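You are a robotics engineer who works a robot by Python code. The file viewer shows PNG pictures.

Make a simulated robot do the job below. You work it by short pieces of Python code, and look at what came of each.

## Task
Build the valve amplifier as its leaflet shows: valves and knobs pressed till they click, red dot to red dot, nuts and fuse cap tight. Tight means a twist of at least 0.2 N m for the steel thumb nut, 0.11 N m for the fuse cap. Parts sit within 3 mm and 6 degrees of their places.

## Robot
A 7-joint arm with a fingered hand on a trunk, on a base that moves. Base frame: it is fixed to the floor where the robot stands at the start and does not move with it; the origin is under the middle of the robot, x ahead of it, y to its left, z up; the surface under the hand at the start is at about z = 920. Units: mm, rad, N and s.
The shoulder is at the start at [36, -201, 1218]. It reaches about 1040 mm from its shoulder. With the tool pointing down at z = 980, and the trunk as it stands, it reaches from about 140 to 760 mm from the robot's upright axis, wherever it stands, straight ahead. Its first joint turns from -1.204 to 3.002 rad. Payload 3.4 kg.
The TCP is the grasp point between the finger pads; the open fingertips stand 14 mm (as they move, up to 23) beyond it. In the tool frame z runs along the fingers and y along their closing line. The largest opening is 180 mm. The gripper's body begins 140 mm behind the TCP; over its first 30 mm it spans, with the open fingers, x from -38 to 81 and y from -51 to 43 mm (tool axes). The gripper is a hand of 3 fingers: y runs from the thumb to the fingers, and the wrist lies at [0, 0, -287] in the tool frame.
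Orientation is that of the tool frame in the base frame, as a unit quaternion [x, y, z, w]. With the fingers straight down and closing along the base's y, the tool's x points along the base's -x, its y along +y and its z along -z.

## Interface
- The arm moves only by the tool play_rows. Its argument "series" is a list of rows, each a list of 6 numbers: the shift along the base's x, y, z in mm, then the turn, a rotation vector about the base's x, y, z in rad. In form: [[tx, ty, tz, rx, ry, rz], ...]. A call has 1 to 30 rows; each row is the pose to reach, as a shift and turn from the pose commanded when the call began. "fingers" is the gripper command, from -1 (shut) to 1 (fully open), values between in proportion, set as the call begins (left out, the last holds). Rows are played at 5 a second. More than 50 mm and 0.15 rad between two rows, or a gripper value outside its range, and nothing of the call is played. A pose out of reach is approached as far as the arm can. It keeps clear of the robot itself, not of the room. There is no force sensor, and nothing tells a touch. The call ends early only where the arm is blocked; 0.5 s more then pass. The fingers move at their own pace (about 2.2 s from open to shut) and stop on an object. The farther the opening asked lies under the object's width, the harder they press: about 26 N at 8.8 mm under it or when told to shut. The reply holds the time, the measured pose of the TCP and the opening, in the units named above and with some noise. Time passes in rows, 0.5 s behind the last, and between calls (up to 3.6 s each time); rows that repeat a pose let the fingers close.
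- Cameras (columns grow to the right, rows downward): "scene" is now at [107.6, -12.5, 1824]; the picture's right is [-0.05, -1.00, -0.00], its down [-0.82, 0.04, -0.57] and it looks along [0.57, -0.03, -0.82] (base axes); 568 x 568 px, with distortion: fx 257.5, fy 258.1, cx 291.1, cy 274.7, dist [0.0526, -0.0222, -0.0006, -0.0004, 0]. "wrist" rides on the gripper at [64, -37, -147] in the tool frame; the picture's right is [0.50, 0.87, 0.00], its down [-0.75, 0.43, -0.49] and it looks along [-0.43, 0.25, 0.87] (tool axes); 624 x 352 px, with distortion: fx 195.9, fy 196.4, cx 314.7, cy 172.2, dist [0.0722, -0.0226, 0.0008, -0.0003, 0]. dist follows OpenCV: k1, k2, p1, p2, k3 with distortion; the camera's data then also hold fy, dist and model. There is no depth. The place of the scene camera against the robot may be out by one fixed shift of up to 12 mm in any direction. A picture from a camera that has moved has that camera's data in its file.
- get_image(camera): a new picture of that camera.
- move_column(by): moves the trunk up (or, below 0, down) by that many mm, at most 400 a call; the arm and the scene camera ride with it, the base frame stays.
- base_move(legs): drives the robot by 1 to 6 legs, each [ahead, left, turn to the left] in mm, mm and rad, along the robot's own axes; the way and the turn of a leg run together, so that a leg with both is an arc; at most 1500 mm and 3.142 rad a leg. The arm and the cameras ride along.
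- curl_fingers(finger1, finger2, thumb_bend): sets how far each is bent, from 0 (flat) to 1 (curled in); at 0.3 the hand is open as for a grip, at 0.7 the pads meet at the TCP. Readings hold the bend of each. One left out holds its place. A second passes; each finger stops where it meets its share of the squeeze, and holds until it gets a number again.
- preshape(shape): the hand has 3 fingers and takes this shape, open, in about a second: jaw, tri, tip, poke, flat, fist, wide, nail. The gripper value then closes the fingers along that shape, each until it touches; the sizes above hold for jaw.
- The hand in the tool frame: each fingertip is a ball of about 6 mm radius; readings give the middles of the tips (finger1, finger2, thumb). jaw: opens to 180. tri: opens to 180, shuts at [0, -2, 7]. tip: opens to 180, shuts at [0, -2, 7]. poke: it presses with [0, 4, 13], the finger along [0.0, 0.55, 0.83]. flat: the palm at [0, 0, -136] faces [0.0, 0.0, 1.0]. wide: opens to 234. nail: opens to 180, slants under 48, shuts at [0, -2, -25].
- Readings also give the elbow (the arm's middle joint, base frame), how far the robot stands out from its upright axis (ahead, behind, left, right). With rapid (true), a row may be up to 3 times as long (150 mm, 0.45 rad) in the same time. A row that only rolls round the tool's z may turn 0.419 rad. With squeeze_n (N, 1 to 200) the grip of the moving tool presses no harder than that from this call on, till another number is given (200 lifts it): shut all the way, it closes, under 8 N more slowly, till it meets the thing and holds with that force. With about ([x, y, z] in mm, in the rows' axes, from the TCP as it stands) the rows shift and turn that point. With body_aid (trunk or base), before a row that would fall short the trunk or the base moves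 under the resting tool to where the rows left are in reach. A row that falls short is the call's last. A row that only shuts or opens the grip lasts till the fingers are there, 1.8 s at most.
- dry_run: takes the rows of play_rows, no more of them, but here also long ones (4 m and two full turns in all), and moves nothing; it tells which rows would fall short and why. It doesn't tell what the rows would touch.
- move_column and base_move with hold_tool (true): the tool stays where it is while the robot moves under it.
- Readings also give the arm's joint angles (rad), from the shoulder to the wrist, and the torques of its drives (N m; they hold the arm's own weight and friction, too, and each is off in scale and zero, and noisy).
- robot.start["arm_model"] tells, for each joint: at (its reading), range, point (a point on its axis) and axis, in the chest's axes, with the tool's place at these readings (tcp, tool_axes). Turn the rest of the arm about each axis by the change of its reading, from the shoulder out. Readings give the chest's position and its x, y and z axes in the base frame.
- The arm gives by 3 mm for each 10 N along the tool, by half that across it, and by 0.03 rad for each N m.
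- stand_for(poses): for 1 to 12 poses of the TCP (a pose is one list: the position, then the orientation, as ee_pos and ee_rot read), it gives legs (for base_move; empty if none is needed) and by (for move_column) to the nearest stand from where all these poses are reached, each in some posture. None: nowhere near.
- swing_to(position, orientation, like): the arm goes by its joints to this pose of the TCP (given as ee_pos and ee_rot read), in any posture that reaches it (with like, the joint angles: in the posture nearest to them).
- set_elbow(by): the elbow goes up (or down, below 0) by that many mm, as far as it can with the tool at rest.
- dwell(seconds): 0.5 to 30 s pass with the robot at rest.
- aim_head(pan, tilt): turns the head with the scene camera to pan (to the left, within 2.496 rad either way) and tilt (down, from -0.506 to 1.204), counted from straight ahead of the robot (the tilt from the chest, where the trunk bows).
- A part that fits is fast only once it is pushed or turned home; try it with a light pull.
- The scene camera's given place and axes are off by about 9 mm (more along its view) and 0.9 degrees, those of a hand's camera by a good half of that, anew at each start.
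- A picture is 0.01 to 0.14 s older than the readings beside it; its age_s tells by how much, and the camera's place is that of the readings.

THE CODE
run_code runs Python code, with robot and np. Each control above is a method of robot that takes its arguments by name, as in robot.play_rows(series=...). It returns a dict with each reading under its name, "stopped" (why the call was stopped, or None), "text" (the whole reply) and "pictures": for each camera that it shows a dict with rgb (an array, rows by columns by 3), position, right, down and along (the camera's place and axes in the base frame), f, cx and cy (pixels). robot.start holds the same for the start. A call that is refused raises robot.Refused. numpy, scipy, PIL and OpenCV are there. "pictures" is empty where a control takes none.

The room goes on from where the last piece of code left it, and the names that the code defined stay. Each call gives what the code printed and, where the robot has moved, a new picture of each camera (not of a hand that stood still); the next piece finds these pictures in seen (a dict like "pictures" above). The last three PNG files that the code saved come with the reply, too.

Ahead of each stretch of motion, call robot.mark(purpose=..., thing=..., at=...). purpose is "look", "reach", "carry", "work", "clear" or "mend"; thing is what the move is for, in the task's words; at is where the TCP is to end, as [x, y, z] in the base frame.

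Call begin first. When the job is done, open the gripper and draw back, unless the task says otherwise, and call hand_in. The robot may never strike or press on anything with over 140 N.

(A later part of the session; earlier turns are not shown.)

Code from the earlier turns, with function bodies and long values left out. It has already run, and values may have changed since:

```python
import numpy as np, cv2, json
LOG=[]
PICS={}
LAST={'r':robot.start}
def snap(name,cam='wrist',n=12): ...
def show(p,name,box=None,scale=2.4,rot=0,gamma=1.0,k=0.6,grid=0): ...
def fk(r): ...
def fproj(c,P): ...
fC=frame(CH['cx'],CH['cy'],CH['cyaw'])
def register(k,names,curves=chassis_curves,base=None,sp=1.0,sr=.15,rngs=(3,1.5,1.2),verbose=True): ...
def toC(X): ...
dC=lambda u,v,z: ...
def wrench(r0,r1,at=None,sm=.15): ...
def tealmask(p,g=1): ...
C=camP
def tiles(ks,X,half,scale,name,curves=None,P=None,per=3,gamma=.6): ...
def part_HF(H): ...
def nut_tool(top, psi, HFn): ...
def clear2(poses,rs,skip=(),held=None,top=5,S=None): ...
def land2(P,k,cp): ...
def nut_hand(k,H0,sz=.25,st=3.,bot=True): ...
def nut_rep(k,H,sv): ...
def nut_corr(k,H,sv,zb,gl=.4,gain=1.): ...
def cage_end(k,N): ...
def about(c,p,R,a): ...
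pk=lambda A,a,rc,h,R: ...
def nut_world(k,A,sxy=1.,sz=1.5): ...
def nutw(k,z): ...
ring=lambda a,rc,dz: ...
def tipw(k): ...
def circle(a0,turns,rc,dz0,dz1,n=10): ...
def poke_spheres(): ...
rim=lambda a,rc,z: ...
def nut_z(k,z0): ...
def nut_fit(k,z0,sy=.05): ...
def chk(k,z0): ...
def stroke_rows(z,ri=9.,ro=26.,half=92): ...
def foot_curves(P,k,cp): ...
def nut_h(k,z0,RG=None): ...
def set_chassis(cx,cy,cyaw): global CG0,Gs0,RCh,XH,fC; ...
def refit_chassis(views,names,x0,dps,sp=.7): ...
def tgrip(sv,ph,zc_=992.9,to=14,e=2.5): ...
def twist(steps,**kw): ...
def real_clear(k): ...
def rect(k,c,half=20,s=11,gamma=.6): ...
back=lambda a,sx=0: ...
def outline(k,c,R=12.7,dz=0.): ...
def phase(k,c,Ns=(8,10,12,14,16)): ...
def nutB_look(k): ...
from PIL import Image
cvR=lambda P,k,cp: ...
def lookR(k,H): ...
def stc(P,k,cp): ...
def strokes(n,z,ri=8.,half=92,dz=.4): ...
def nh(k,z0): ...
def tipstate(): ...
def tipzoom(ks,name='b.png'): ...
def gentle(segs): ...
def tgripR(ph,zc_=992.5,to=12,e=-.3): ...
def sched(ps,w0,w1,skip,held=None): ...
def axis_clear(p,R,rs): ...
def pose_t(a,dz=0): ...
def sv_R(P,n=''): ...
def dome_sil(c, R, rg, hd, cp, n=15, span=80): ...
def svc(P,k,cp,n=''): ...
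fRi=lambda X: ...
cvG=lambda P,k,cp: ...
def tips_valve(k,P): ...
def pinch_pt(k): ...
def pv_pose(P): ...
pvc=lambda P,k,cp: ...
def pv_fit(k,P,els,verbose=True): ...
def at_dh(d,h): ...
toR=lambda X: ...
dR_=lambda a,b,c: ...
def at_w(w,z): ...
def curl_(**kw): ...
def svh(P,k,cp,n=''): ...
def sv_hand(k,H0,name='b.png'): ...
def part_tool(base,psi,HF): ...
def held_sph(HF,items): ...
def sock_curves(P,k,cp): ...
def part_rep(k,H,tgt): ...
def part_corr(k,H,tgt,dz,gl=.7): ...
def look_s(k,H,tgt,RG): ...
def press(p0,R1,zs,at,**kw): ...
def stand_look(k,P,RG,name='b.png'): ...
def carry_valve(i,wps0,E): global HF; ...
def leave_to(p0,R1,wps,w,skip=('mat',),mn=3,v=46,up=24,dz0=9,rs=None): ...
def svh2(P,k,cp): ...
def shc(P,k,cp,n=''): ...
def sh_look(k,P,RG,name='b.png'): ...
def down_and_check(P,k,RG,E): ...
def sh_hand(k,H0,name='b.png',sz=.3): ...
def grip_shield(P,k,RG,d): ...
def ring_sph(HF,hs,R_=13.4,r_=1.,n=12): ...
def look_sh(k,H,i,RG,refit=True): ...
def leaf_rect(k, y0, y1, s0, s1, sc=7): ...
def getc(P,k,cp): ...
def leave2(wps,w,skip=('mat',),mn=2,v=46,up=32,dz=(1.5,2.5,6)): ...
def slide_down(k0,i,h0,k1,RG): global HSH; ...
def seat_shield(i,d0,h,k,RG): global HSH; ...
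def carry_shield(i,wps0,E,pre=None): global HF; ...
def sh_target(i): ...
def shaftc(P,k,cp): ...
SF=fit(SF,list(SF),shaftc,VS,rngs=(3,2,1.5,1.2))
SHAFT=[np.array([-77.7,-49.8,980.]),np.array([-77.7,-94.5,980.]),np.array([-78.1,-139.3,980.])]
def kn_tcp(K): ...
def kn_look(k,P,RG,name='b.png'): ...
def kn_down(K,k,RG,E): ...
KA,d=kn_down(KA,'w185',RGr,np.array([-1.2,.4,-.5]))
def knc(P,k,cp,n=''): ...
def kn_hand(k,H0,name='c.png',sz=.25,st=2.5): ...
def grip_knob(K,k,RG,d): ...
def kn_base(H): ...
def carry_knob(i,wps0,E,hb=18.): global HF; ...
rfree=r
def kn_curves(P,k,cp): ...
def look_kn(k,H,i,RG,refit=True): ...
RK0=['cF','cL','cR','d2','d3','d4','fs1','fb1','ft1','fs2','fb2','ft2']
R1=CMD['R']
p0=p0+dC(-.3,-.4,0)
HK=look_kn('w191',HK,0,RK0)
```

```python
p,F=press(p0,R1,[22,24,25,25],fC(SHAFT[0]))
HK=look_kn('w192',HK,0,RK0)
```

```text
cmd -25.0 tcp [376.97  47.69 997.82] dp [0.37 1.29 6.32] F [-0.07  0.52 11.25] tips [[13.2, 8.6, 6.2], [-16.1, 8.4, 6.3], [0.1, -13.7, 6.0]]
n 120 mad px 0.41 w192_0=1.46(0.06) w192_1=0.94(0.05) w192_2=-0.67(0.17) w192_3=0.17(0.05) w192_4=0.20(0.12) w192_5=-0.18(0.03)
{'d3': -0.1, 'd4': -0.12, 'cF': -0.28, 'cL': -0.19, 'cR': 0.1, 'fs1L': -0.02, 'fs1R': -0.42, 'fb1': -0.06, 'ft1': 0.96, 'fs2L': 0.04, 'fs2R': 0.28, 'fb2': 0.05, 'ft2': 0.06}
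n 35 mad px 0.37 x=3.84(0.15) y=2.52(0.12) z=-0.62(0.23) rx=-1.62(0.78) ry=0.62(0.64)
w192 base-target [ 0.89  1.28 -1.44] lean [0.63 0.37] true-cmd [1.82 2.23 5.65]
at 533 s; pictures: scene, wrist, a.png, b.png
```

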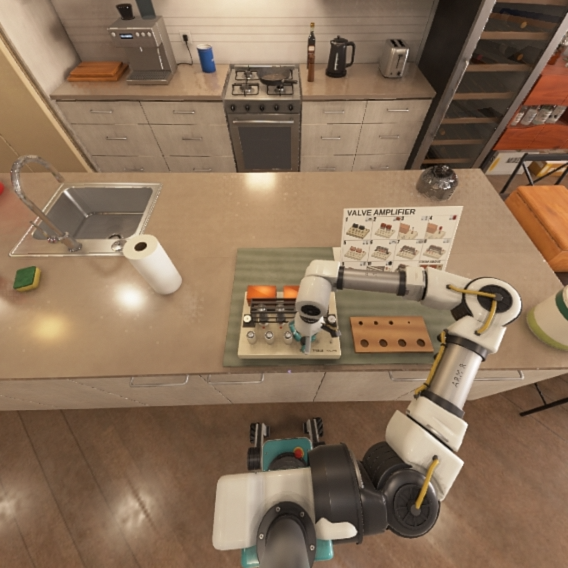

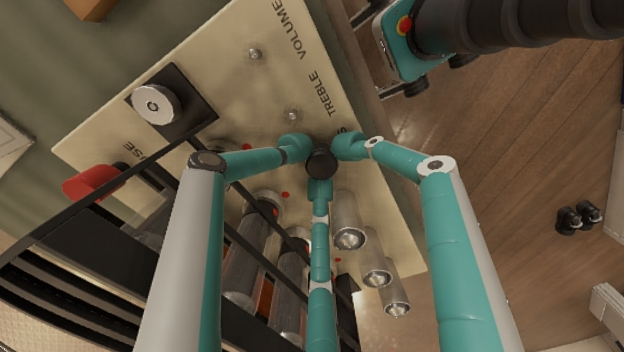

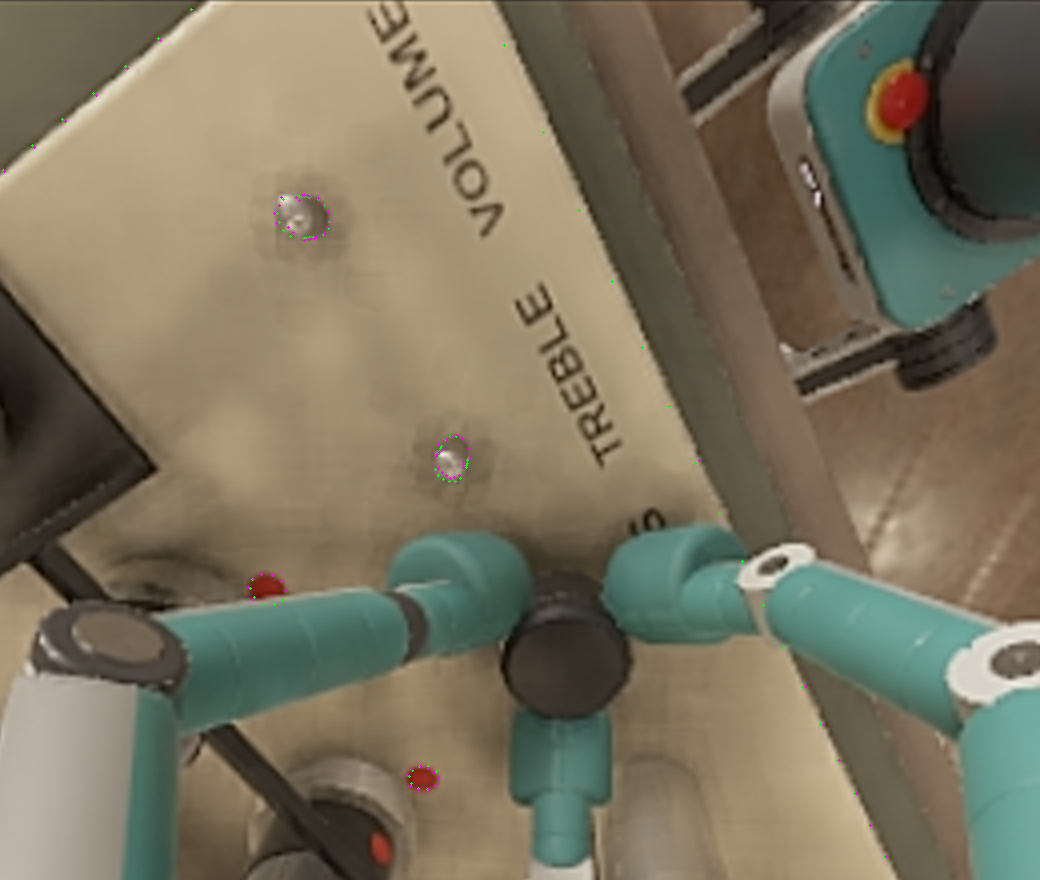

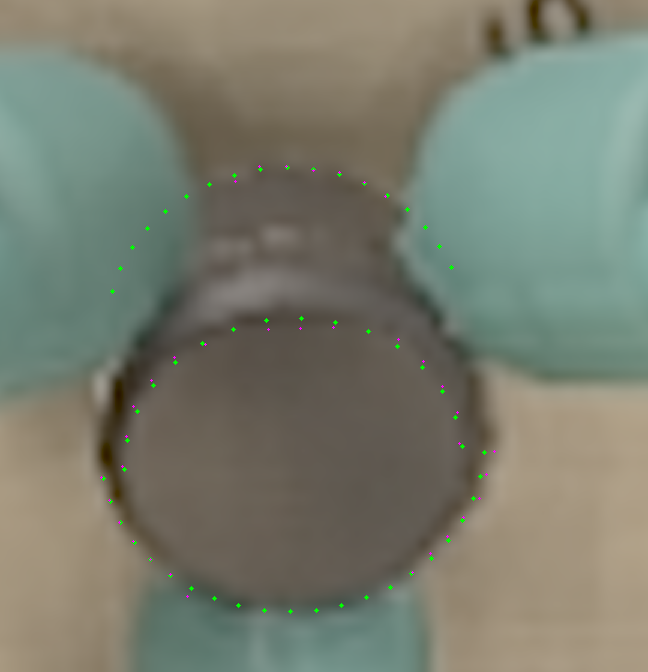

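```python
p,F=press(p0,R1,[27,29,30,30],fC(SHAFT[0]))
HK=look_kn('w193',HK,0,RK0)
```

```text
cmd -30.0 tcp [376.92  46.8  996.18] dp [0.32 0.39 9.68] F [-0.58 -1.26 23.12] tips [[13.2, 8.6, 6.2], [-15.9, 9.6, 5.9], [0.1, -13.7, 6.0]]
n 104 mad px 0.57 w193_0=0.73(0.07) w193_1=1.44(0.06) w193_2=1.45(0.18) w193_3=-0.18(0.05) w193_4=0.30(0.12) w193_5=-0.27(0.03)
{'d3': -0.16, 'd4': -0.25, 'cF': -0.25, 'cL': -0.08, 'cR': 0.2, 'fs1L': 0.22, 'fs1R': -0.23, 'fb1': -0.43, 'ft1': 0.27, 'fs2L': 0.19, 'fb2': 0.44, 'ft2': -0.1}
n 36 mad px 0.26 x=4.53(0.14) y=2.80(0.11) z=-0.44(0.23) rx=-0.95(0.72) ry=1.06(0.62)
w193 base-target [ 0.46  1.44 -0.79] lean [1.18 0.26] true-cmd [ 1.06  1.84 11.13]
at 534 s; pictures: scene, wrist, a.png, b.png
```

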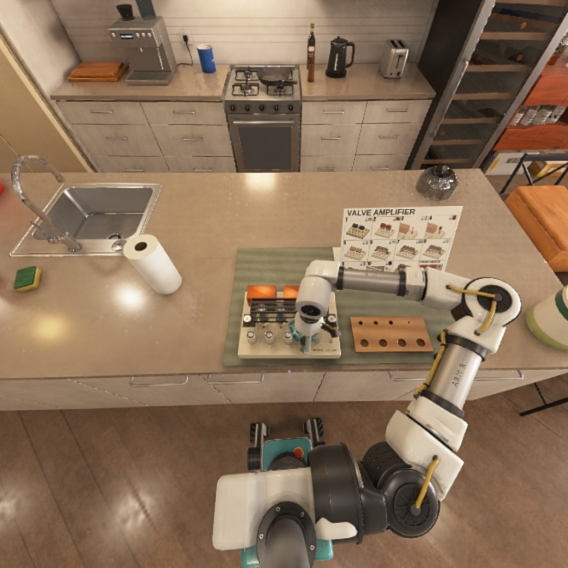

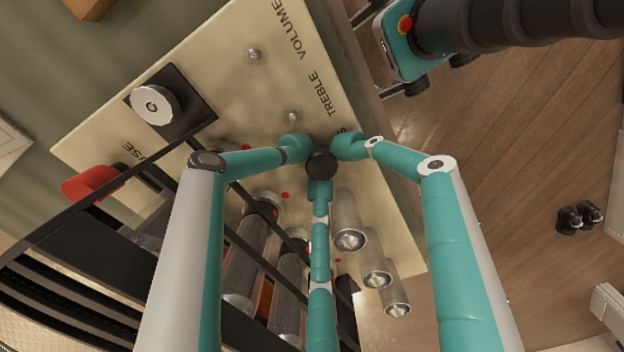

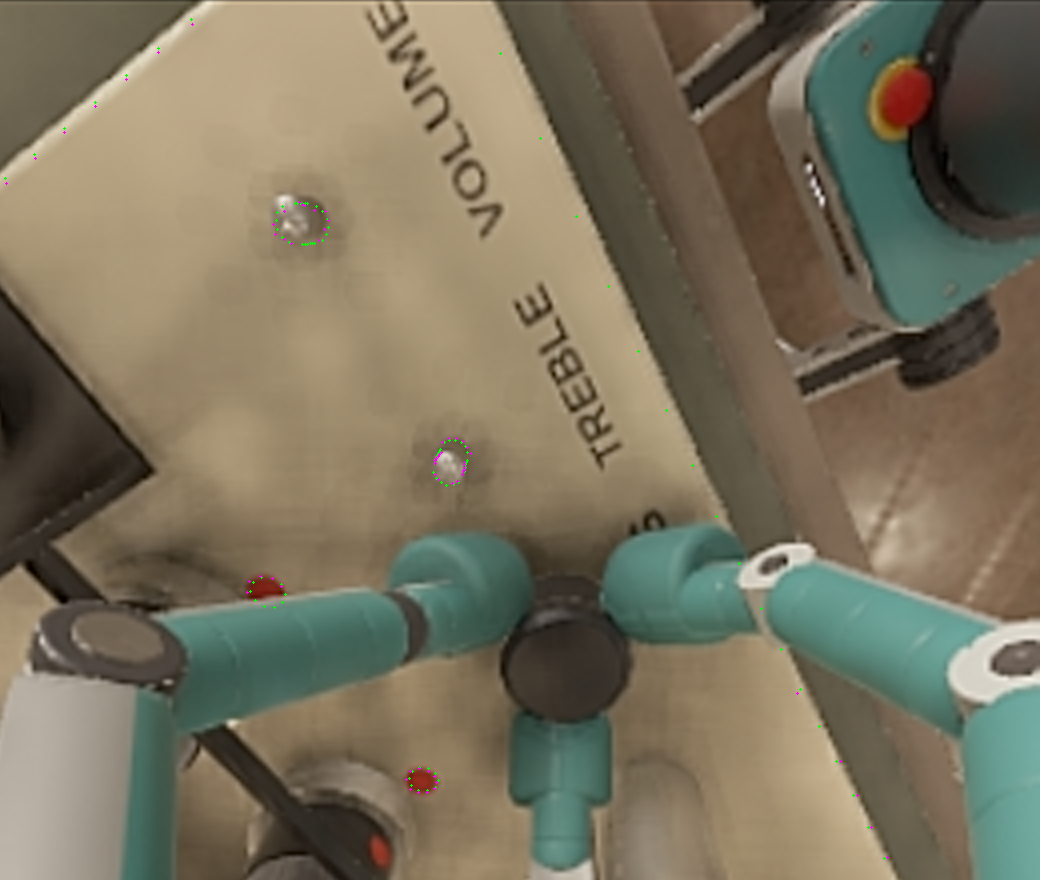

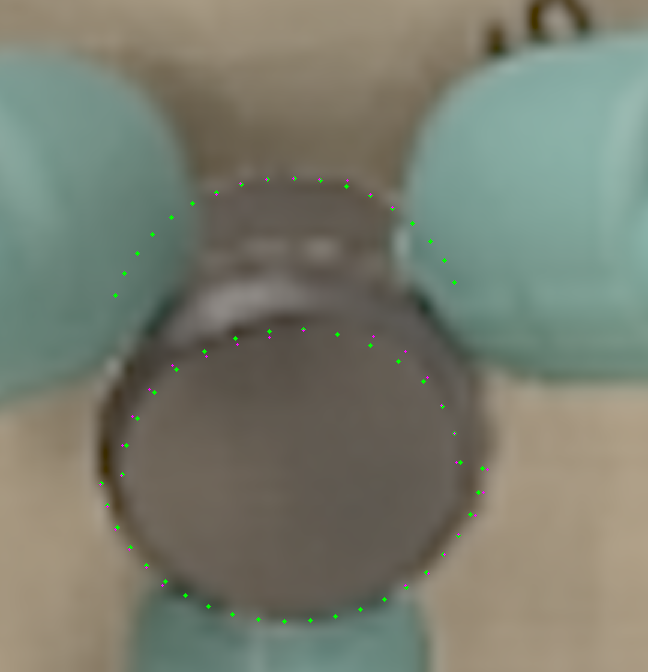

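```python
p,F=press(p0,R1,[24,19,16,15,15],fC(SHAFT[0]))
HK=look_kn('w194',HK,0,RK0)
```

```text
cmd -15.0 tcp [ 376.2   47.4 1002. ] dp [-0.4   1.    0.49] F [ 2.09  0.48 -1.47] tips [[13.2, 8.6, 6.2], [-17.1, 10.2, 6.5], [0.1, -13.7, 6.0]]
n 126 mad px 0.49 w194_0=1.66(0.07) w194_1=0.56(0.06) w194_2=-0.77(0.18) w194_3=0.21(0.05) w194_4=0.03(0.12) w194_5=-0.06(0.03)
{'d3': -0.14, 'd4': -0.01, 'cF': -0.31, 'cL': -0.22, 'cR': 0.24, 'fs1L': 0.26, 'fs1R': -0.91, 'fb1': 0.02, 'ft1': 0.57, 'fs2L': -0.5, 'fs2R': 0.42, 'fb2': 0.32, 'ft2': 0.22}
n 36 mad px 0.36 x=4.19(0.14) y=3.06(0.11) z=-0.46(0.23) rx=-1.43(0.72) ry=0.28(0.63)
w194 base-target [0.53 1.33 2.81] lean [ 0.28 -0.01] true-cmd [ 1.26  1.55 -0.27]
at 535 s; pictures: scene, wrist, a.png, b.png
```

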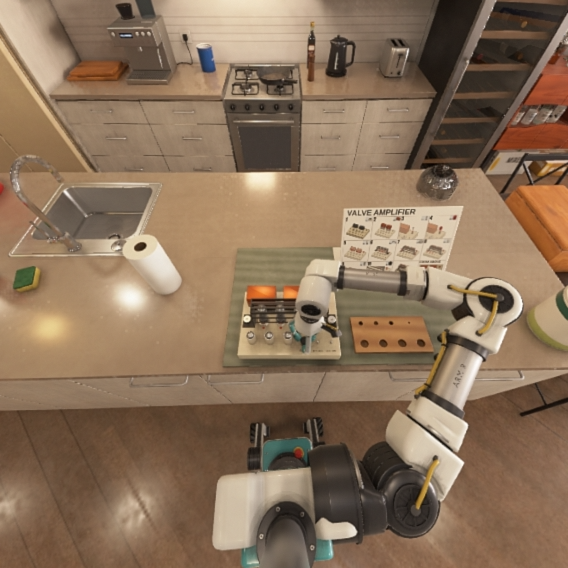

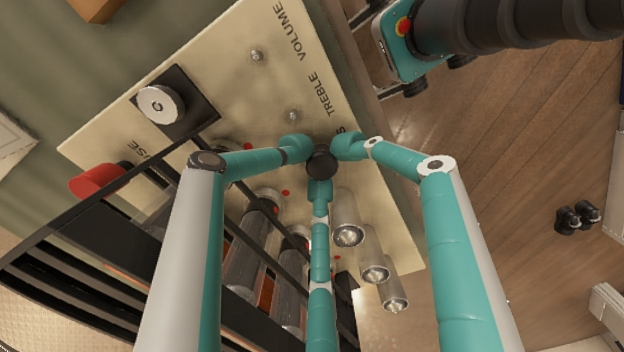

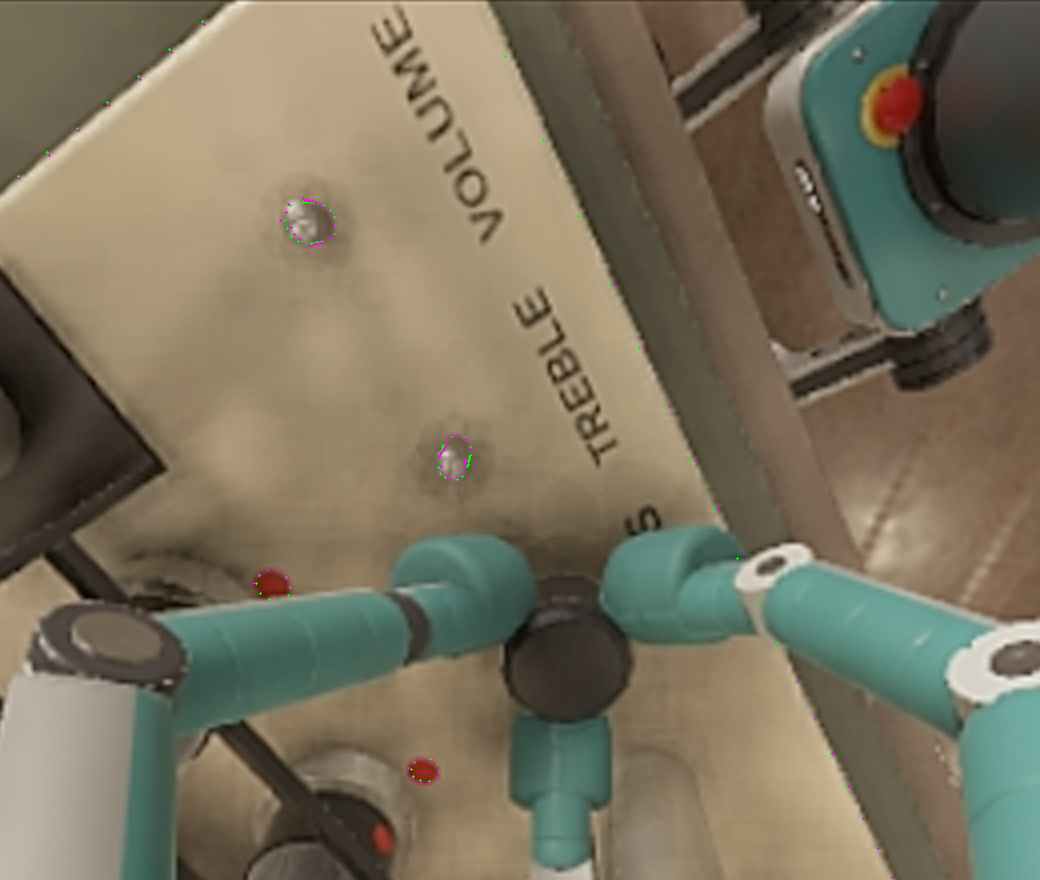

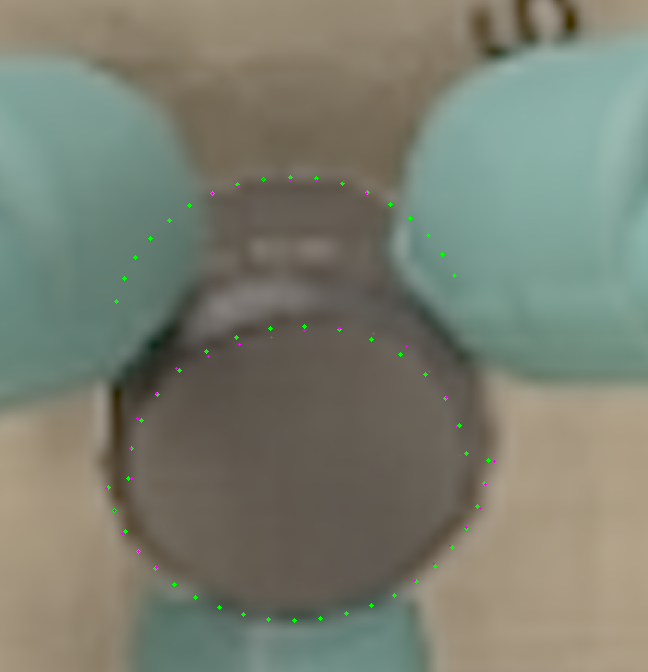

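```python
robot.mark(purpose='mend',thing='knob',at=list(map(float,p0+[0,0,-20])))
p,F=press(p0,R1,[9,3,-2,-3,-1,1,2,2],fC(SHAFT[0]))
rfree=LAST['r']
HK=look_kn('w195',HK,0,RK0)
```

```text
cmd -2.0 tcp [ 377.45   47.26 1014.29] dp [ 0.85  0.85 -0.21] F [ 0.17 -0.34  0.91] tips [[13.2, 8.6, 6.2], [-17.1, 10.2, 6.5], [0.1, -13.7, 6.0]]
n 130 mad px 0.47 w195_0=0.53(0.09) w195_1=0.19(0.07) w195_2=1.33(0.19) w195_3=0.23(0.06) w195_4=0.13(0.12) w195_5=-0.11(0.03)
{'d2': 0.06, 'd3': -0.17, 'd4': -0.17, 'cF': -0.33, 'cL': -0.17, 'cR': 0.09, 'fs1L': 0.12, 'fs1R': -0.76, 'fb1': -0.1, 'ft1': 0.47, 'fs2L': -0.2, 'fs2R': 0.46, 'fb2': 0.26, 'ft2': 0.4}
n 36 mad px 0.26 x=3.82(0.13) y=3.12(0.11) z=-0.31(0.23) rx=-1.66(0.71) ry=0.20(0.61)
w195 base-target [ 0.35  0.61 17.35] lean [0.22 0.23] true-cmd [1.38 1.04 1.12]
at 537 s; pictures: scene, wrist, a.png, b.png
```

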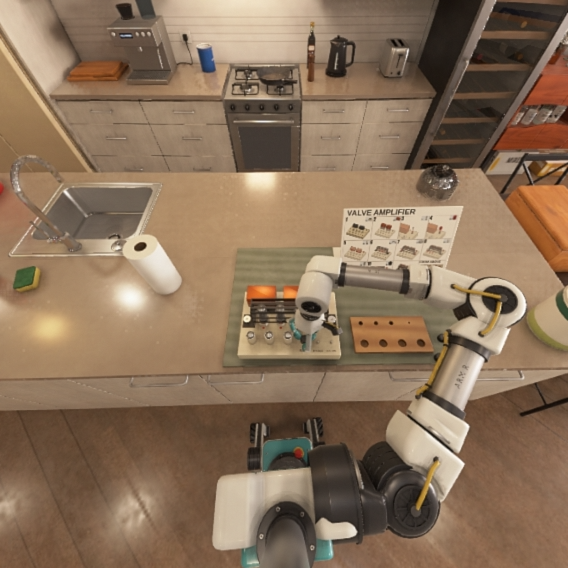

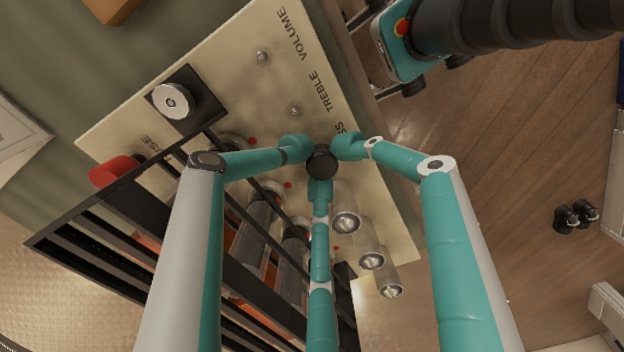

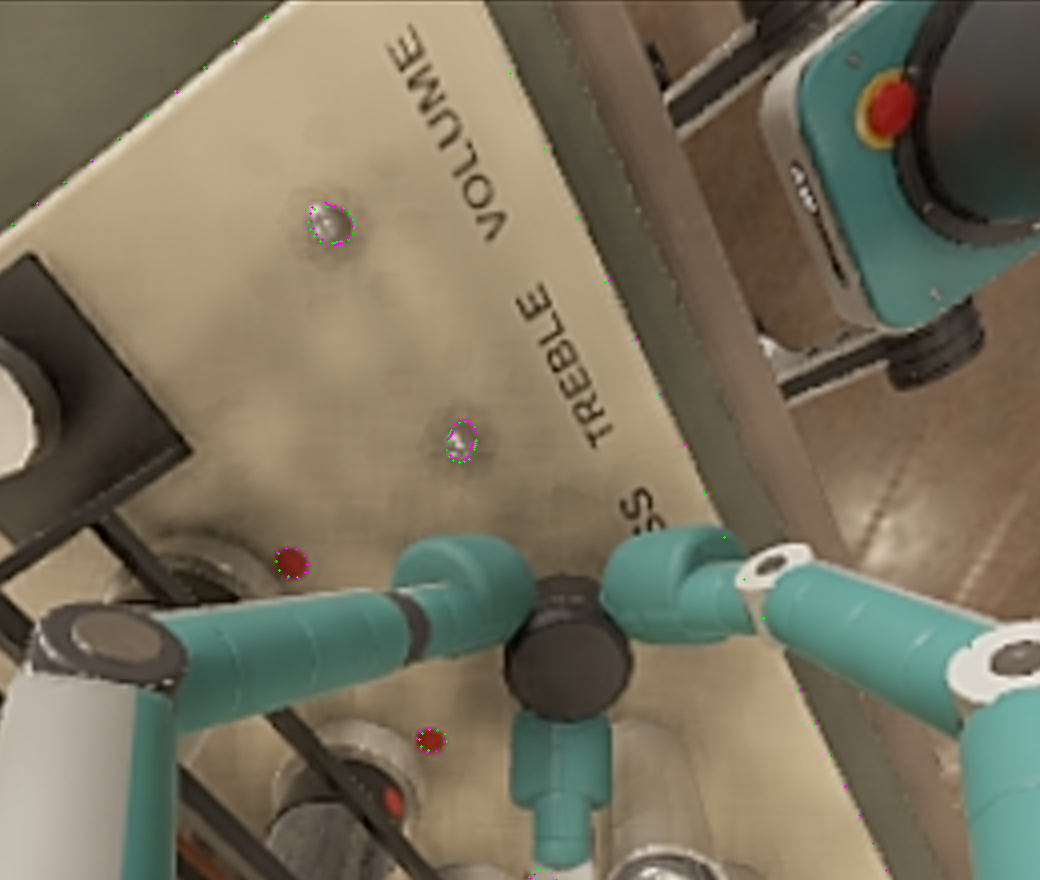

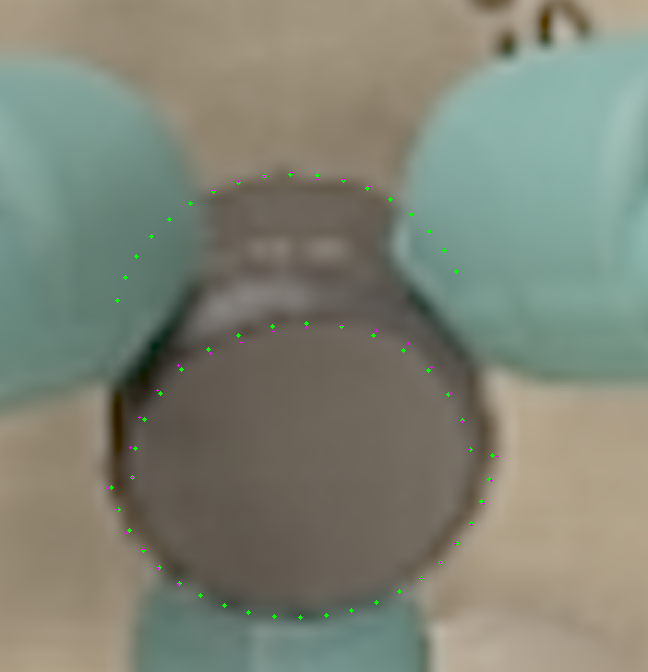

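```python
robot.mark(purpose='work',thing='knob',at=list(map(float,p0+[0,0,-20])))
def zread(k,H,i,RG):
    import io,contextlib
    with contextlib.redirect_stdout(io.StringIO()):
        snap(k); PICS[k]['mask']=tealmask(PICS[k],2); register(k,RG,curves=kn_curves,sp=2,sr=.15,rngs=(3,2,1.2))
        H=kn_hand(k,H,None,st=1.5)
    part_rep(k,kn_base(H),SHAFT[i]); return H
p,F=press(p0,R1,[5,8,11,13],fC(SHAFT[0])); HK=zread('w196',HK,0,RK0)
if F[2]<2.5:
    for j,z in enumerate([15,17,19]):
        p,F=press(p0,R1,[z],fC(SHAFT[0])); HK=zread('w197%d'%j,HK,0,RK0)
```

```text
cmd -13.0 tcp [ 376.68   47.77 1005.44] dp [0.08 1.36 1.93] F [ 0.53  0.39 -0.19] tips [[13.2, 8.6, 6.2], [-17.1, 10.2, 6.5], [0.1, -13.7, 6.0]]
w196 base-target [0.77 1.02 5.99] lean [-0.09  0.01] true-cmd [1.6  1.39 0.75]
cmd -15.0 tcp [ 376.66   46.84 1002.31] dp [0.05 0.43 0.81] F [ 0.23  0.37 -0.12] tips [[13.2, 8.6, 6.2], [-17.1, 10.2, 6.5], [0.1, -13.7, 6.0]]
w1970 base-target [0.56 1.15 4.41] lean [0.04 0.09] true-cmd [1.41 1.55 1.18]
cmd -17.0 tcp [ 375.54   48.54 1001.18] dp [-1.06  2.14  1.68] F [1.47 0.44 0.81] tips [[13.2, 8.6, 6.2], [-17.1, 10.2, 6.5], [0.1, -13.7, 6.0]]
w1971 base-target [0.66 1.11 2.27] lean [-0.05  0.07] true-cmd [1.35 1.48 1.04]
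cmd -19.0 tcp [376.92  47.88 998.62] dp [0.32 1.47 1.12] F [0.83 0.41 0.27] tips [[13.2, 8.6, 6.2], [-17.1, 10.2, 6.5], [0.1, -13.7, 6.0]]
w1972 base-target [0.72 0.98 0.12] lean [0.05 0.27] true-cmd [1.48 1.39 0.91]
at 540 s; pictures: scene, wrist
```

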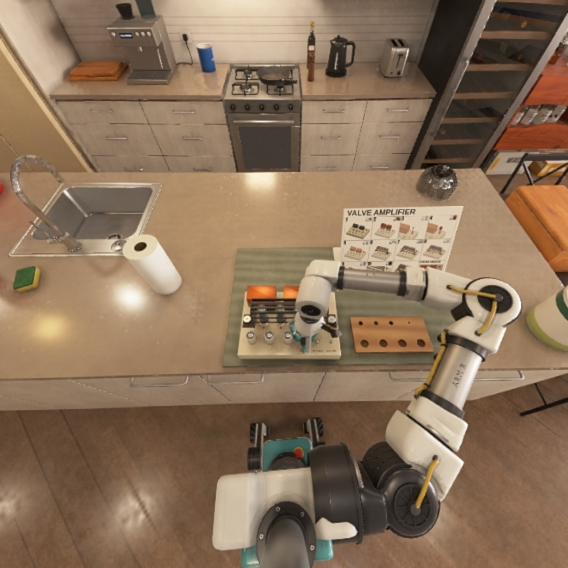

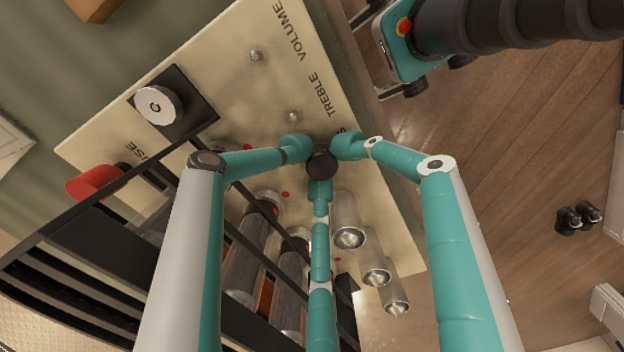

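```python
print(len(LOG), LOG[-1].keys())
for j,r in enumerate(LOG):
    p=np.array(r['ee_pos']); c=toC(p)
    if abs(c[0]+75)<14 and p[2]<1060: print(j,r.get('time'),np.round(c,1),r.get('opening') or r.get('gripper'))
import os; print(sorted(os.listdir('.'))[:100])
```

```text
278 dict_keys(['stopped', 'text', 't', 'ee_pos', 'ee_rot', 'width', 'shape', 'bend', 'fingertips', 'joint angles', 'joint torques', 'elbow', "joints allow a turn about the tool's z of", 'trunk travel left (down, up)', 'robot x, y, heading', 'stands out', 'chest position', 'chest axes', 'head pan, tilt'])
78 None [ -66.1 -459.8 1057.2] None
79 None [ -65.6 -456.6 1002.8] None
80 None [ -65.6 -456.8 1002.4] None
81 None [ -65.6 -456.7 1002.3] None
87 None [ -65.9 -392.9 1002.5] None
88 None [ -65.7 -393.6 1003.4] None
89 None [ -65.7 -393.6 1003.3] None
193 None [ -84.5 -205.5 1015.6] None
194 None [ -84.6 -205.4 1015.6] None
195 None [ -86.5 -206.   971.5] None
196 None [ -87.3 -206.6  949. ] None
197 None [ -86.9 -206.1  947.2] None
198 None [ -86.7 -205.6  947.3] None
199 None [ -85.2 -208.4 1001. ] None
200 None [ -87.8 -190.6  979.5] None
201 None [ -87.7 -190.4  979.5] None
202 None [ -86.  -222.8  975.6] None
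203 None [ -86.4 -209.1  968.7] None
204 None [ -86.1 -209.2  968.5] None
205 None [ -86.2 -214.9  968.2] None
206 None [ -86.2 -215.   968.1] None
207 None [ -86.5 -215.2  968.4] None
208 None [ -86.4 -215.2  968.5] None
209 None [ -86.5 -213.8  977. ] None
210 None [ -86.5 -214.1  977.2] None
211 None [ -75.3  123.2 1046.1] None
212 None [ -70.9  123.1 1040.5] None
213 None [ -72.   123.5 1035.8] None
214 None [ -71.3  120.9 1031.3] None
215 None [ -71.9  122.9 1025.7] None
216 None [ -73.3  123.8 1023.9] None
217 None [ -72.1  123.  1027. ] None
221 None [ -71.6   65.  1043.3] None
222 None [ -71.7   64.3 1036.3] None
223 None [ -70.9   64.9 1023.8] None
224 None [ -71.2   62.8 1026.4] None
228 None [ -73.9    2.1 1041. ] None
229 None [ -76.1    2.4 1033.4] None
230 None [ -76.6    2.4 1023.8] None
231 None [ -76.3    1.5 1025.1] None
237 None [ -71.9  122.9 1042.9] None
238 None [ -74.   120.6 1037.2] None
239 None [ -71.5  118.3 1038.5] None
240 None [ -71.9  119.4 1037.1] None
241 None [ -71.9  119.3 1032.5] None
242 None [ -71.6  121.3 1025.4] None
249 None [ -70.5   60.6 1039.7] None
250 None [ -70.    60.5 1036.7] None
251 None [ -73.    60.8 1033.8] None
252 None [ -70.7   60.9 1024.8] None
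259 None [ -71.9    3.5 1043.2] None
260 None [ -72.2    4.8 1035.4] None
261 None [ -71.3    2.2 1026.4] None
266 None [ -81.6  -55.3 1015.6] None
267 None [ -78.7  -53.3 1009.4] None
268 None [ -80.1  -53.  1006.3] None
269 None [-80.2 -53.4 997. ] None
270 None [-80.1 -53.2 996.2] None
271 None [-81.  -54.3 996.5] None
272 None [ -82.   -53.9 1002.6] None
273 None [ -81.1  -54.1 1015.7] None
274 None [ -81.3  -54.7 1004.4] None
275 None [ -81.3  -53.  1001.9] None
276 None [ -80.9  -53.5 1000.3] None
277 None [-81.3 -54.2 998. ] None
['.link', '.mark', '.new', '.shown', 'a.png', 'b.png', 'c.png', 'now.json', 'pics', 'printed.txt', 's0.png', 'w0.png']
at 540 s; pictures: none, as the robot has not moved
```

```python
def prof(a,b):
    for j in range(a,b+1):
        r=LOG[j]; p=fk(r)[0]; F=wrench(LOG[a],r,p)[0]; print(j,round(r['t'],1),'z fk %.1f ee %.1f'%(p[2],r['ee_pos'][2]),'F',np.round(F[:3],1),'w',r['width'])
    print()
prof(211,217); prof(221,224); prof(228,231); prof(266,277)
for j in range(40,100):
    r=LOG[j]; c=toC(np.array(r['ee_pos']))
    if abs(c[1])<130 and abs(c[0])<40: print(j,np.round(c,1),r['width'])
print(sorted(os.listdir('pics'))[:20], len(os.listdir('pics')))
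print([k for k in PICS][:60])
```

```text
211 414.9 z fk 1046.3 ee 1046.1 F [0. 0. 0.] w 17.1
212 415.5 z fk 1041.2 ee 1040.5 F [-0.2 -0.1 -0.3] w 17.1
213 416.8 z fk 1036.7 ee 1035.8 F [-0.7  0.   0.8] w 17.0
214 417.6 z fk 1031.2 ee 1031.3 F [-0.3  0.3  7.6] w 16.9
215 418.5 z fk 1026.4 ee 1025.7 F [-0.4  0.9  8. ] w 16.7
216 419.2 z fk 1026.1 ee 1023.9 F [-1.5  0.2 17. ] w 16.9
217 420.3 z fk 1028.5 ee 1027.0 F [-1.4  1.4 -9. ] w 16.8

221 431.8 z fk 1044.9 ee 1043.3 F [0. 0. 0.] w 19.6
222 433.0 z fk 1036.1 ee 1036.3 F [0.2 1.  1.7] w 19.7
223 434.7 z fk 1025.1 ee 1023.8 F [-1.3  1.3 19.2] w 20.7
224 435.8 z fk 1027.2 ee 1026.4 F [-0.9  2.6 -8.3] w 20.5

228 447.4 z fk 1041.6 ee 1041.0 F [0. 0. 0.] w 17.9
229 449.3 z fk 1034.4 ee 1033.4 F [0.2 0.2 1. ] w 18.1
230 451.3 z fk 1025.5 ee 1023.8 F [-0.9  0.8 15.8] w 19.3
231 452.9 z fk 1026.9 ee 1025.1 F [-0.8  0.2 -7.7] w 18.9

266 528.5 z fk 1018.6 ee 1015.6 F [0. 0. 0.] w 22.7
267 529.7 z fk 1011.9 ee 1009.4 F [-0.4 -0.8  3.6] w 23.2
268 530.9 z fk 1008.2 ee 1006.3 F [ 0.4 -0.3  0.8] w 22.8
269 532.1 z fk 999.9 ee 997.0 F [ 0.5 -0.1  3.1] w 22.8
270 533.4 z fk 999.7 ee 996.2 F [ 0.1  0.6 11.2] w 23.2
271 534.3 z fk 998.1 ee 996.5 F [-0.2 -1.3 23.1] w 25.0
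272 535.5 z fk 1003.6 ee 1002.6 F [ 2.2  0.5 -1.5] w 24.3
273 537.2 z fk 1016.9 ee 1015.7 F [ 0.2 -0.4  0.9] w 24.3
274 538.4 z fk 1005.8 ee 1004.4 F [0.8 0.  0.8] w 24.3
275 539.0 z fk 1004.0 ee 1001.9 F [ 0.5 -0.   0.8] w 24.3
276 539.5 z fk 1001.5 ee 1000.3 F [1.8 0.1 1.7] w 24.3
277 540.0 z fk 999.5 ee 998.0 F [1.1 0.  1.2] w 24.3

62 [  -6.9   87.2 1063. ] 26.2
63 [  -6.8   86.8 1057.5] 26.2
64 [  -5.2   86.3 1055.1] 26.2
65 [  -6.3   85.2 1051.2] 27.1
66 [  -6.3   87.  1045.7] 28.4
67 [  -4.5   87.7 1048. ] 27.7
68 [  -6.2   87.1 1072.7] 53.1
72 [  -6.9   26.3 1061.3] 27.7
73 [  -5.6   26.2 1055.2] 27.9
74 [  -5.1   26.4 1052.3] 27.9
75 [  -4.2   27.  1046.9] 27.9
76 [  -5.6   27.5 1048.7] 28.3
77 [  -6.4   26.6 1070.8] 52.4
82 [  -4.5  -31.5 1062.5] 27.7
83 [  -5.9  -32.2 1054.2] 27.2
84 [  -3.7  -33.9 1044.6] 29.7
85 [  -6.4  -32.7 1048. ] 28.9
86 [  -6.   -34.4 1069.1] 52.3
90 [  -5.   -94.3 1062.7] 27.0
91 [  -3.9  -91.4 1054.3] 27.1
92 [  -5.9  -91.8 1045.4] 29.1
93 [  -4.4  -92.2 1046.9] 28.4
94 [  -3.1  -92.3 1047.5] 28.0
95 [  -6.3  -92.4 1127.8] 53.2
['000_scene.json', '000_scene.png', '000_wrist.json', '000_wrist.png', '001_scene.json', '001_scene.png', '001_wrist.json', '001_wrist.png', '002_scene.json', '002_scene.png', '003_scene.json', '003_scene.png', '004_wrist.json', '004_wrist.png', '005_wrist.json', '005_wrist.png', '006_wrist.json', '006_wrist.png', '007_wrist.json', '007_wrist.png'] 8806
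['w0', 's0', 'w1', 's1', 'w2', 's2', 'w3', 's3', 'w4', 's4', 'w4b', 's4b', 'w5', 'w6', 'w7', 's7', 'w8', 's8', 'w8x', 'w6_', 'w7_', 'w8x_', 'w9', 'w10', 'w11', 'w12', 'w13', 'w14', 'w15', 'w16', 'w17', 'w18', 'w19', 'w20', 's20', 'w21', 'w22', 'w23', 'w24', 'w25', 'w26', 'w25T', 'w26T', 'w27', 'w27T', 'w28', 'w28T', 'w29', 'w29T', 'w30', 'w30T', 'w31', 'w31T', 'w32', 'w32T', 'w33', 'w33T', 'w34', 'w34T', 'w35']
at 540 s; pictures: none, as the robot has not moved
```

```python
def best_views(X,n=9,maxd=330,keys=None):
    out=[]
    for k in (keys or PICS):
        if k.endswith('T') or not k.startswith('w'): continue
        try: c=C(k); uu=fproj(c,np.array([X]))[0]
        except Exception as e: continue
        d=np.array(X)-np.array(PICS[k]['position']); 
        if d@np.array(PICS[k]['along'])<0: continue
        if 20<uu[0]<604 and 20<uu[1]<332 and np.linalg.norm(d)<maxd: out.append((k,round(np.linalg.norm(d)),round(np.degrees(np.arccos(-d[2]/np.linalg.norm(d)))),round(np.degrees(np.arctan2(-d[1],-d[0])))))
    return out
print(best_views([KA['x'],KA['y'],940]))
print(best_views(fC(SHAFT[1]+[0,0,7]),maxd=260))
```

```text
[('w2', 308, 17, 126), ('w51', 322, 35, 146), ('w52', 280, 42, 146), ('w55', 308, 47, 132), ('w56', 307, 47, 132), ('w163', 212, 14, -70), ('w164', 190, 14, -73), ('w165', 190, 14, -71), ('w172', 235, 28, -144), ('w173', 213, 30, -144), ('w174', 215, 31, -143), ('w178', 301, 47, 145), ('w179', 286, 50, 144), ('w180', 287, 50, 145), ('w184', 192, 24, -124), ('w185', 173, 25, -123), ('w186', 172, 25, -122)]
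[('w16', 247, 42, -3), ('w37', 231, 40, -43), ('w53', 223, 5, 27), ('w54a', 213, 6, 27), ('w54c', 208, 6, 26), ('w57', 230, 15, -71), ('w58a', 221, 14, -73), ('w58b', 212, 15, -73), ('w58c', 215, 15, -72), ('w58d', 214, 15, -71), ('w71', 220, 59, -129), ('w110', 219, 41, -83), ('w111', 214, 36, -83), ('w112', 213, 37, -84), ('w113', 206, 38, -83), ('w114', 201, 39, -83), ('w115', 201, 39, -83), ('w117', 194, 47, -86), ('w118', 190, 46, -88), ('w119', 187, 45, -87), ('w120', 191, 46, -104), ('w121', 190, 45, -87), ('w122', 192, 46, -104), ('w123', 191, 46, -88), ('w124', 190, 46, -88), ('w126', 194, 41, -88), ('w127', 198, 41, -86), ('w128', 183, 35, -95), ('w129', 198, 41, -85), ('w130', 184, 36, -95), ('w131', 178, 33, -98), ('w132', 238, 43, -121), ('w133', 238, 43, -121), ('w134', 210, 51, -121), ('w135', 196, 56, -121), ('w136', 194, 57, -121), ('w137', 229, 45, -121), ('w138', 205, 47, -124), ('w139', 222, 53, -118), ('w140', 209, 52, -120), ('w141', 212, 53, -119), ('w142', 214, 53, -120), ('w143', 218, 51, -120), ('w144', 218, 51, -120), ('w159', 204, 11, 131), ('w160', 196, 13, 139), ('w161', 186, 14, 142), ('w162', 188, 14, 138), ('w181', 248, 10, 132), ('w182', 206, 12, 131), ('w183', 191, 14, 132), ('w187', 182, 15, -149), ('w188', 175, 15, -148), ('w189', 175, 15, -148), ('w190', 174, 15, -149), ('w191', 163, 16, -149), ('w192', 163, 16, -149), ('w193', 162, 17, -149), ('w194', 168, 16, -150), ('w195', 179, 15, -149), ('w196', 171, 16, -149), ('w1970', 168, 16, -149), ('w1971', 167, 16, -151), ('w1972', 164, 16, -150)]
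at 540 s; pictures: none, as the robot has not moved
```

```python
tiles(['w52','w163','w164','w173','w179','w185'],np.array([[KA['x'],KA['y'],940]]),24,9,'a.png',gamma=.5)
tiles(['w119','w136','w131','w161','w183','w193'],fC(SHAFT[1]+[0,0,7])[None],16,13,'b.png',gamma=.8)
print(SF)
print([ (k) for k in PICS if k.startswith('w') and not k.endswith('T') and PICS[k]['position'][0]>480])
```

```text
{'u0': np.float64(-77.7), 'v0': np.float64(-49.8), 'u1': np.float64(-77.7), 'v1': np.float64(-94.5), 'u2': np.float64(-78.1), 'v2': np.float64(-139.3), 'sh': 13.0, 'sr': 2.8598564946762424}
['w4', 'w4b', 'w5', 'w6', 'w7', 'w8', 'w8x', 'w6_', 'w7_', 'w8x_', 'w9', 'w10', 'w11', 'w12', 'w13', 'w14', 'w15', 'w16', 'w20', 'w21', 'w22', 'w23', 'w24', 'w25', 'w26', 'w27', 'w28', 'w29', 'w30', 'w32', 'w34', 'w37', 'w38', 'w39', 'w46', 'w47', 'w61', 'w62', 'w63', 'w74', 'w75', 'w76', 'w77', 'w78', 'w79', 'w80', 'w81', 'w82', 'w83', 'w84', 'w85', 'w86', 'w87', 'w88', 'w89', 'w90', 'w91', 'w92', 'w93', 'w94', 'w95', 'w96', 'w97', 'w98', 'w99', 'w100', 'w101', 'w102', 'w103', 'w104', 'w105', 'w106', 'w108', 'w109', 'w150', 'w151', 'w152']
at 540 s; pictures: a.png, b.png
```

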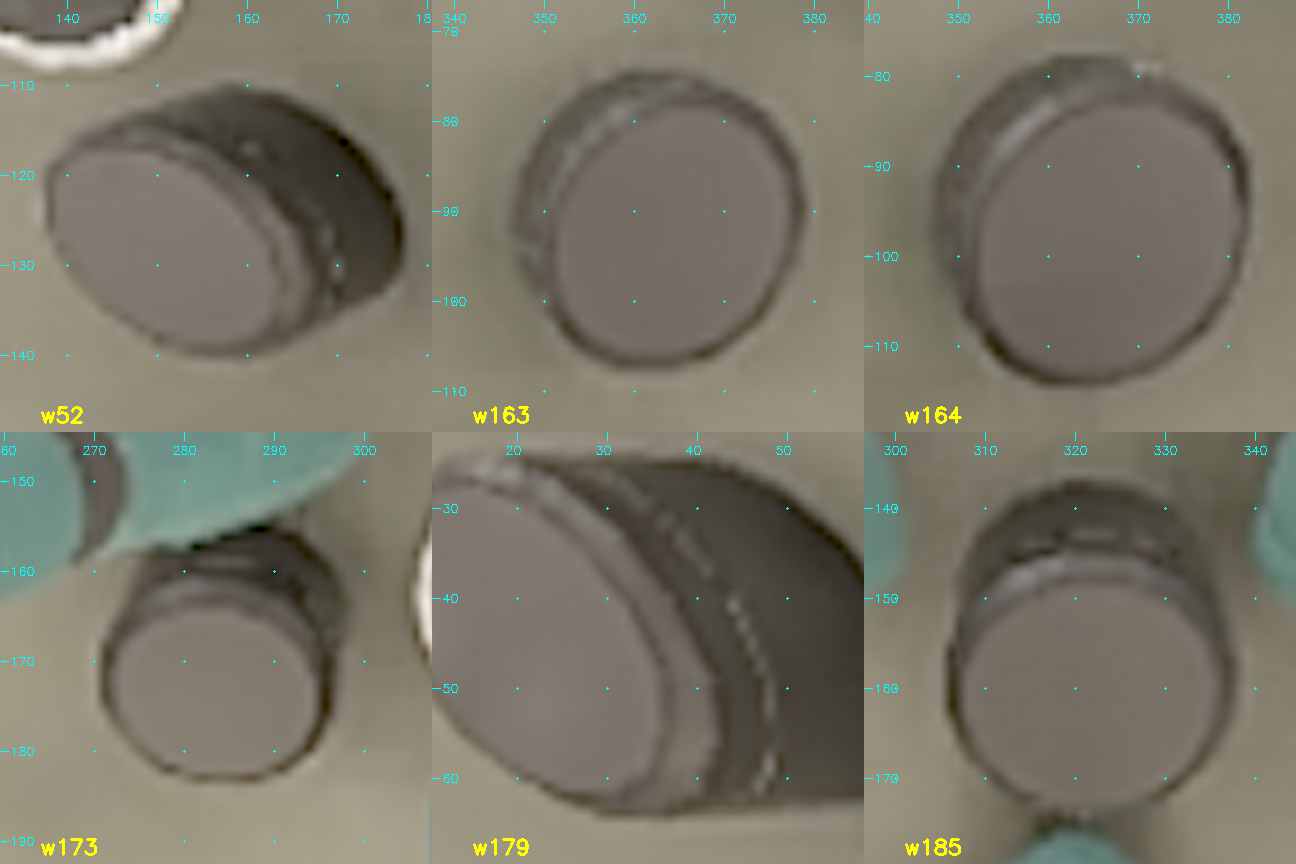

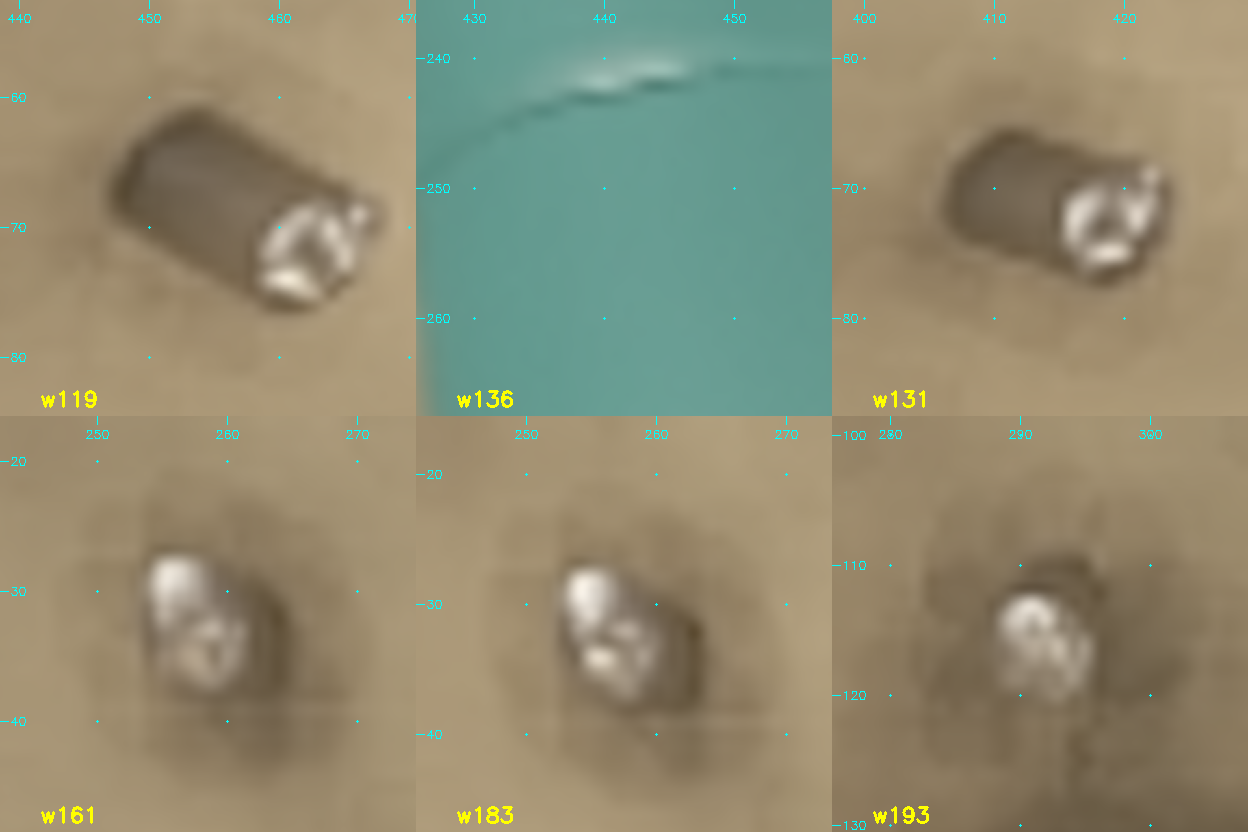

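```python
def shaft_tiles(ks,i,name,half=11,scale=16,per=4):
    tl=[]
    for k in ks:
        X=fC(SHAFT[i]+[0,0,8])[None]; uu=fproj(C(k),X)[0].astype(int); box=(uu[0]-half,uu[1]-half,uu[0]+half,uu[1]+half)
        a=show(PICS[k],None,box,scale,gamma=.9,k=.8)
        def px(X): q=fproj(C(k),np.array([X]))[0]; return tuple(int(v) for v in (q+.5-box[:2])*scale)
        b=fC(SHAFT[i]+[0,0,0]); t=fC(SHAFT[i]+[0,0,13]); cv2.circle(a,px(b),2,(0,255,0),-1); cv2.circle(a,px(t),2,(255,0,255),-1)
        cv2.circle(a,px(t+dC(6,0,0)),2,(255,0,0),-1); cv2.circle(a,px(t+dC(0,6,0)),2,(0,120,255),-1)
        cv2.putText(a,k,(10,a.shape[0]-10),0,.7,(255,255,0),2); tl.append(a)
    while len(tl)%per: tl.append(tl[0]*0)
    Image.fromarray(np.vstack([np.hstack(tl[i:i+per]) for i in range(0,len(tl),per)])).save(name)
ks=['w16','w37','w54c','w58c','w113','w119','w131','w161','w183','w187','w193','w195']
for i,n in enumerate('abc'):
    v=[x[0] for x in best_views(fC(SHAFT[i]+[0,0,7]),maxd=260)]; print(i,v)
shaft_tiles(ks,1,'a.png'); shaft_tiles(ks,2,'b.png'); shaft_tiles(['w16','w37','w54c','w58c','w113','w119','w131','w161','w183','w182','w160','w159'],0,'c.png')
```

```text
0 ['w11', 'w16', 'w37', 'w53', 'w54a', 'w54b', 'w54c', 'w57', 'w58a', 'w58b', 'w58c', 'w58d', 'w110', 'w111', 'w112', 'w113', 'w114', 'w115', 'w117', 'w118', 'w119', 'w120', 'w121', 'w122', 'w123', 'w124', 'w126', 'w127', 'w128', 'w129', 'w130', 'w131', 'w134', 'w135', 'w136', 'w137', 'w138', 'w139', 'w140', 'w141', 'w142', 'w143', 'w144', 'w159', 'w160', 'w161', 'w162', 'w175', 'w181', 'w182', 'w183', 'w187', 'w188', 'w189', 'w190', 'w191', 'w192', 'w193', 'w194', 'w195', 'w196', 'w1970', 'w1971', 'w1972']
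1 ['w16', 'w37', 'w53', 'w54a', 'w54c', 'w57', 'w58a', 'w58b', 'w58c', 'w58d', 'w71', 'w110', 'w111', 'w112', 'w113', 'w114', 'w115', 'w117', 'w118', 'w119', 'w120', 'w121', 'w122', 'w123', 'w124', 'w126', 'w127', 'w128', 'w129', 'w130', 'w131', 'w132', 'w133', 'w134', 'w135', 'w136', 'w137', 'w138', 'w139', 'w140', 'w141', 'w142', 'w143', 'w144', 'w159', 'w160', 'w161', 'w162', 'w181', 'w182', 'w183', 'w187', 'w188', 'w189', 'w190', 'w191', 'w192', 'w193', 'w194', 'w195', 'w196', 'w1970', 'w1971', 'w1972']
2 ['w16', 'w57', 'w58a', 'w58b', 'w58c', 'w58d', 'w110', 'w111', 'w112', 'w113', 'w114', 'w115', 'w116', 'w117', 'w118', 'w119', 'w120', 'w121', 'w122', 'w123', 'w124', 'w125', 'w126', 'w127', 'w128', 'w129', 'w130', 'w131', 'w132', 'w133', 'w134', 'w135', 'w136', 'w137', 'w138', 'w139', 'w140', 'w141', 'w142', 'w143', 'w144', 'w187', 'w188', 'w189', 'w190', 'w191', 'w192', 'w193', 'w194', 'w195', 'w196', 'w1970', 'w1971', 'w1972']
at 540 s; pictures: a.png, b.png, c.png
```

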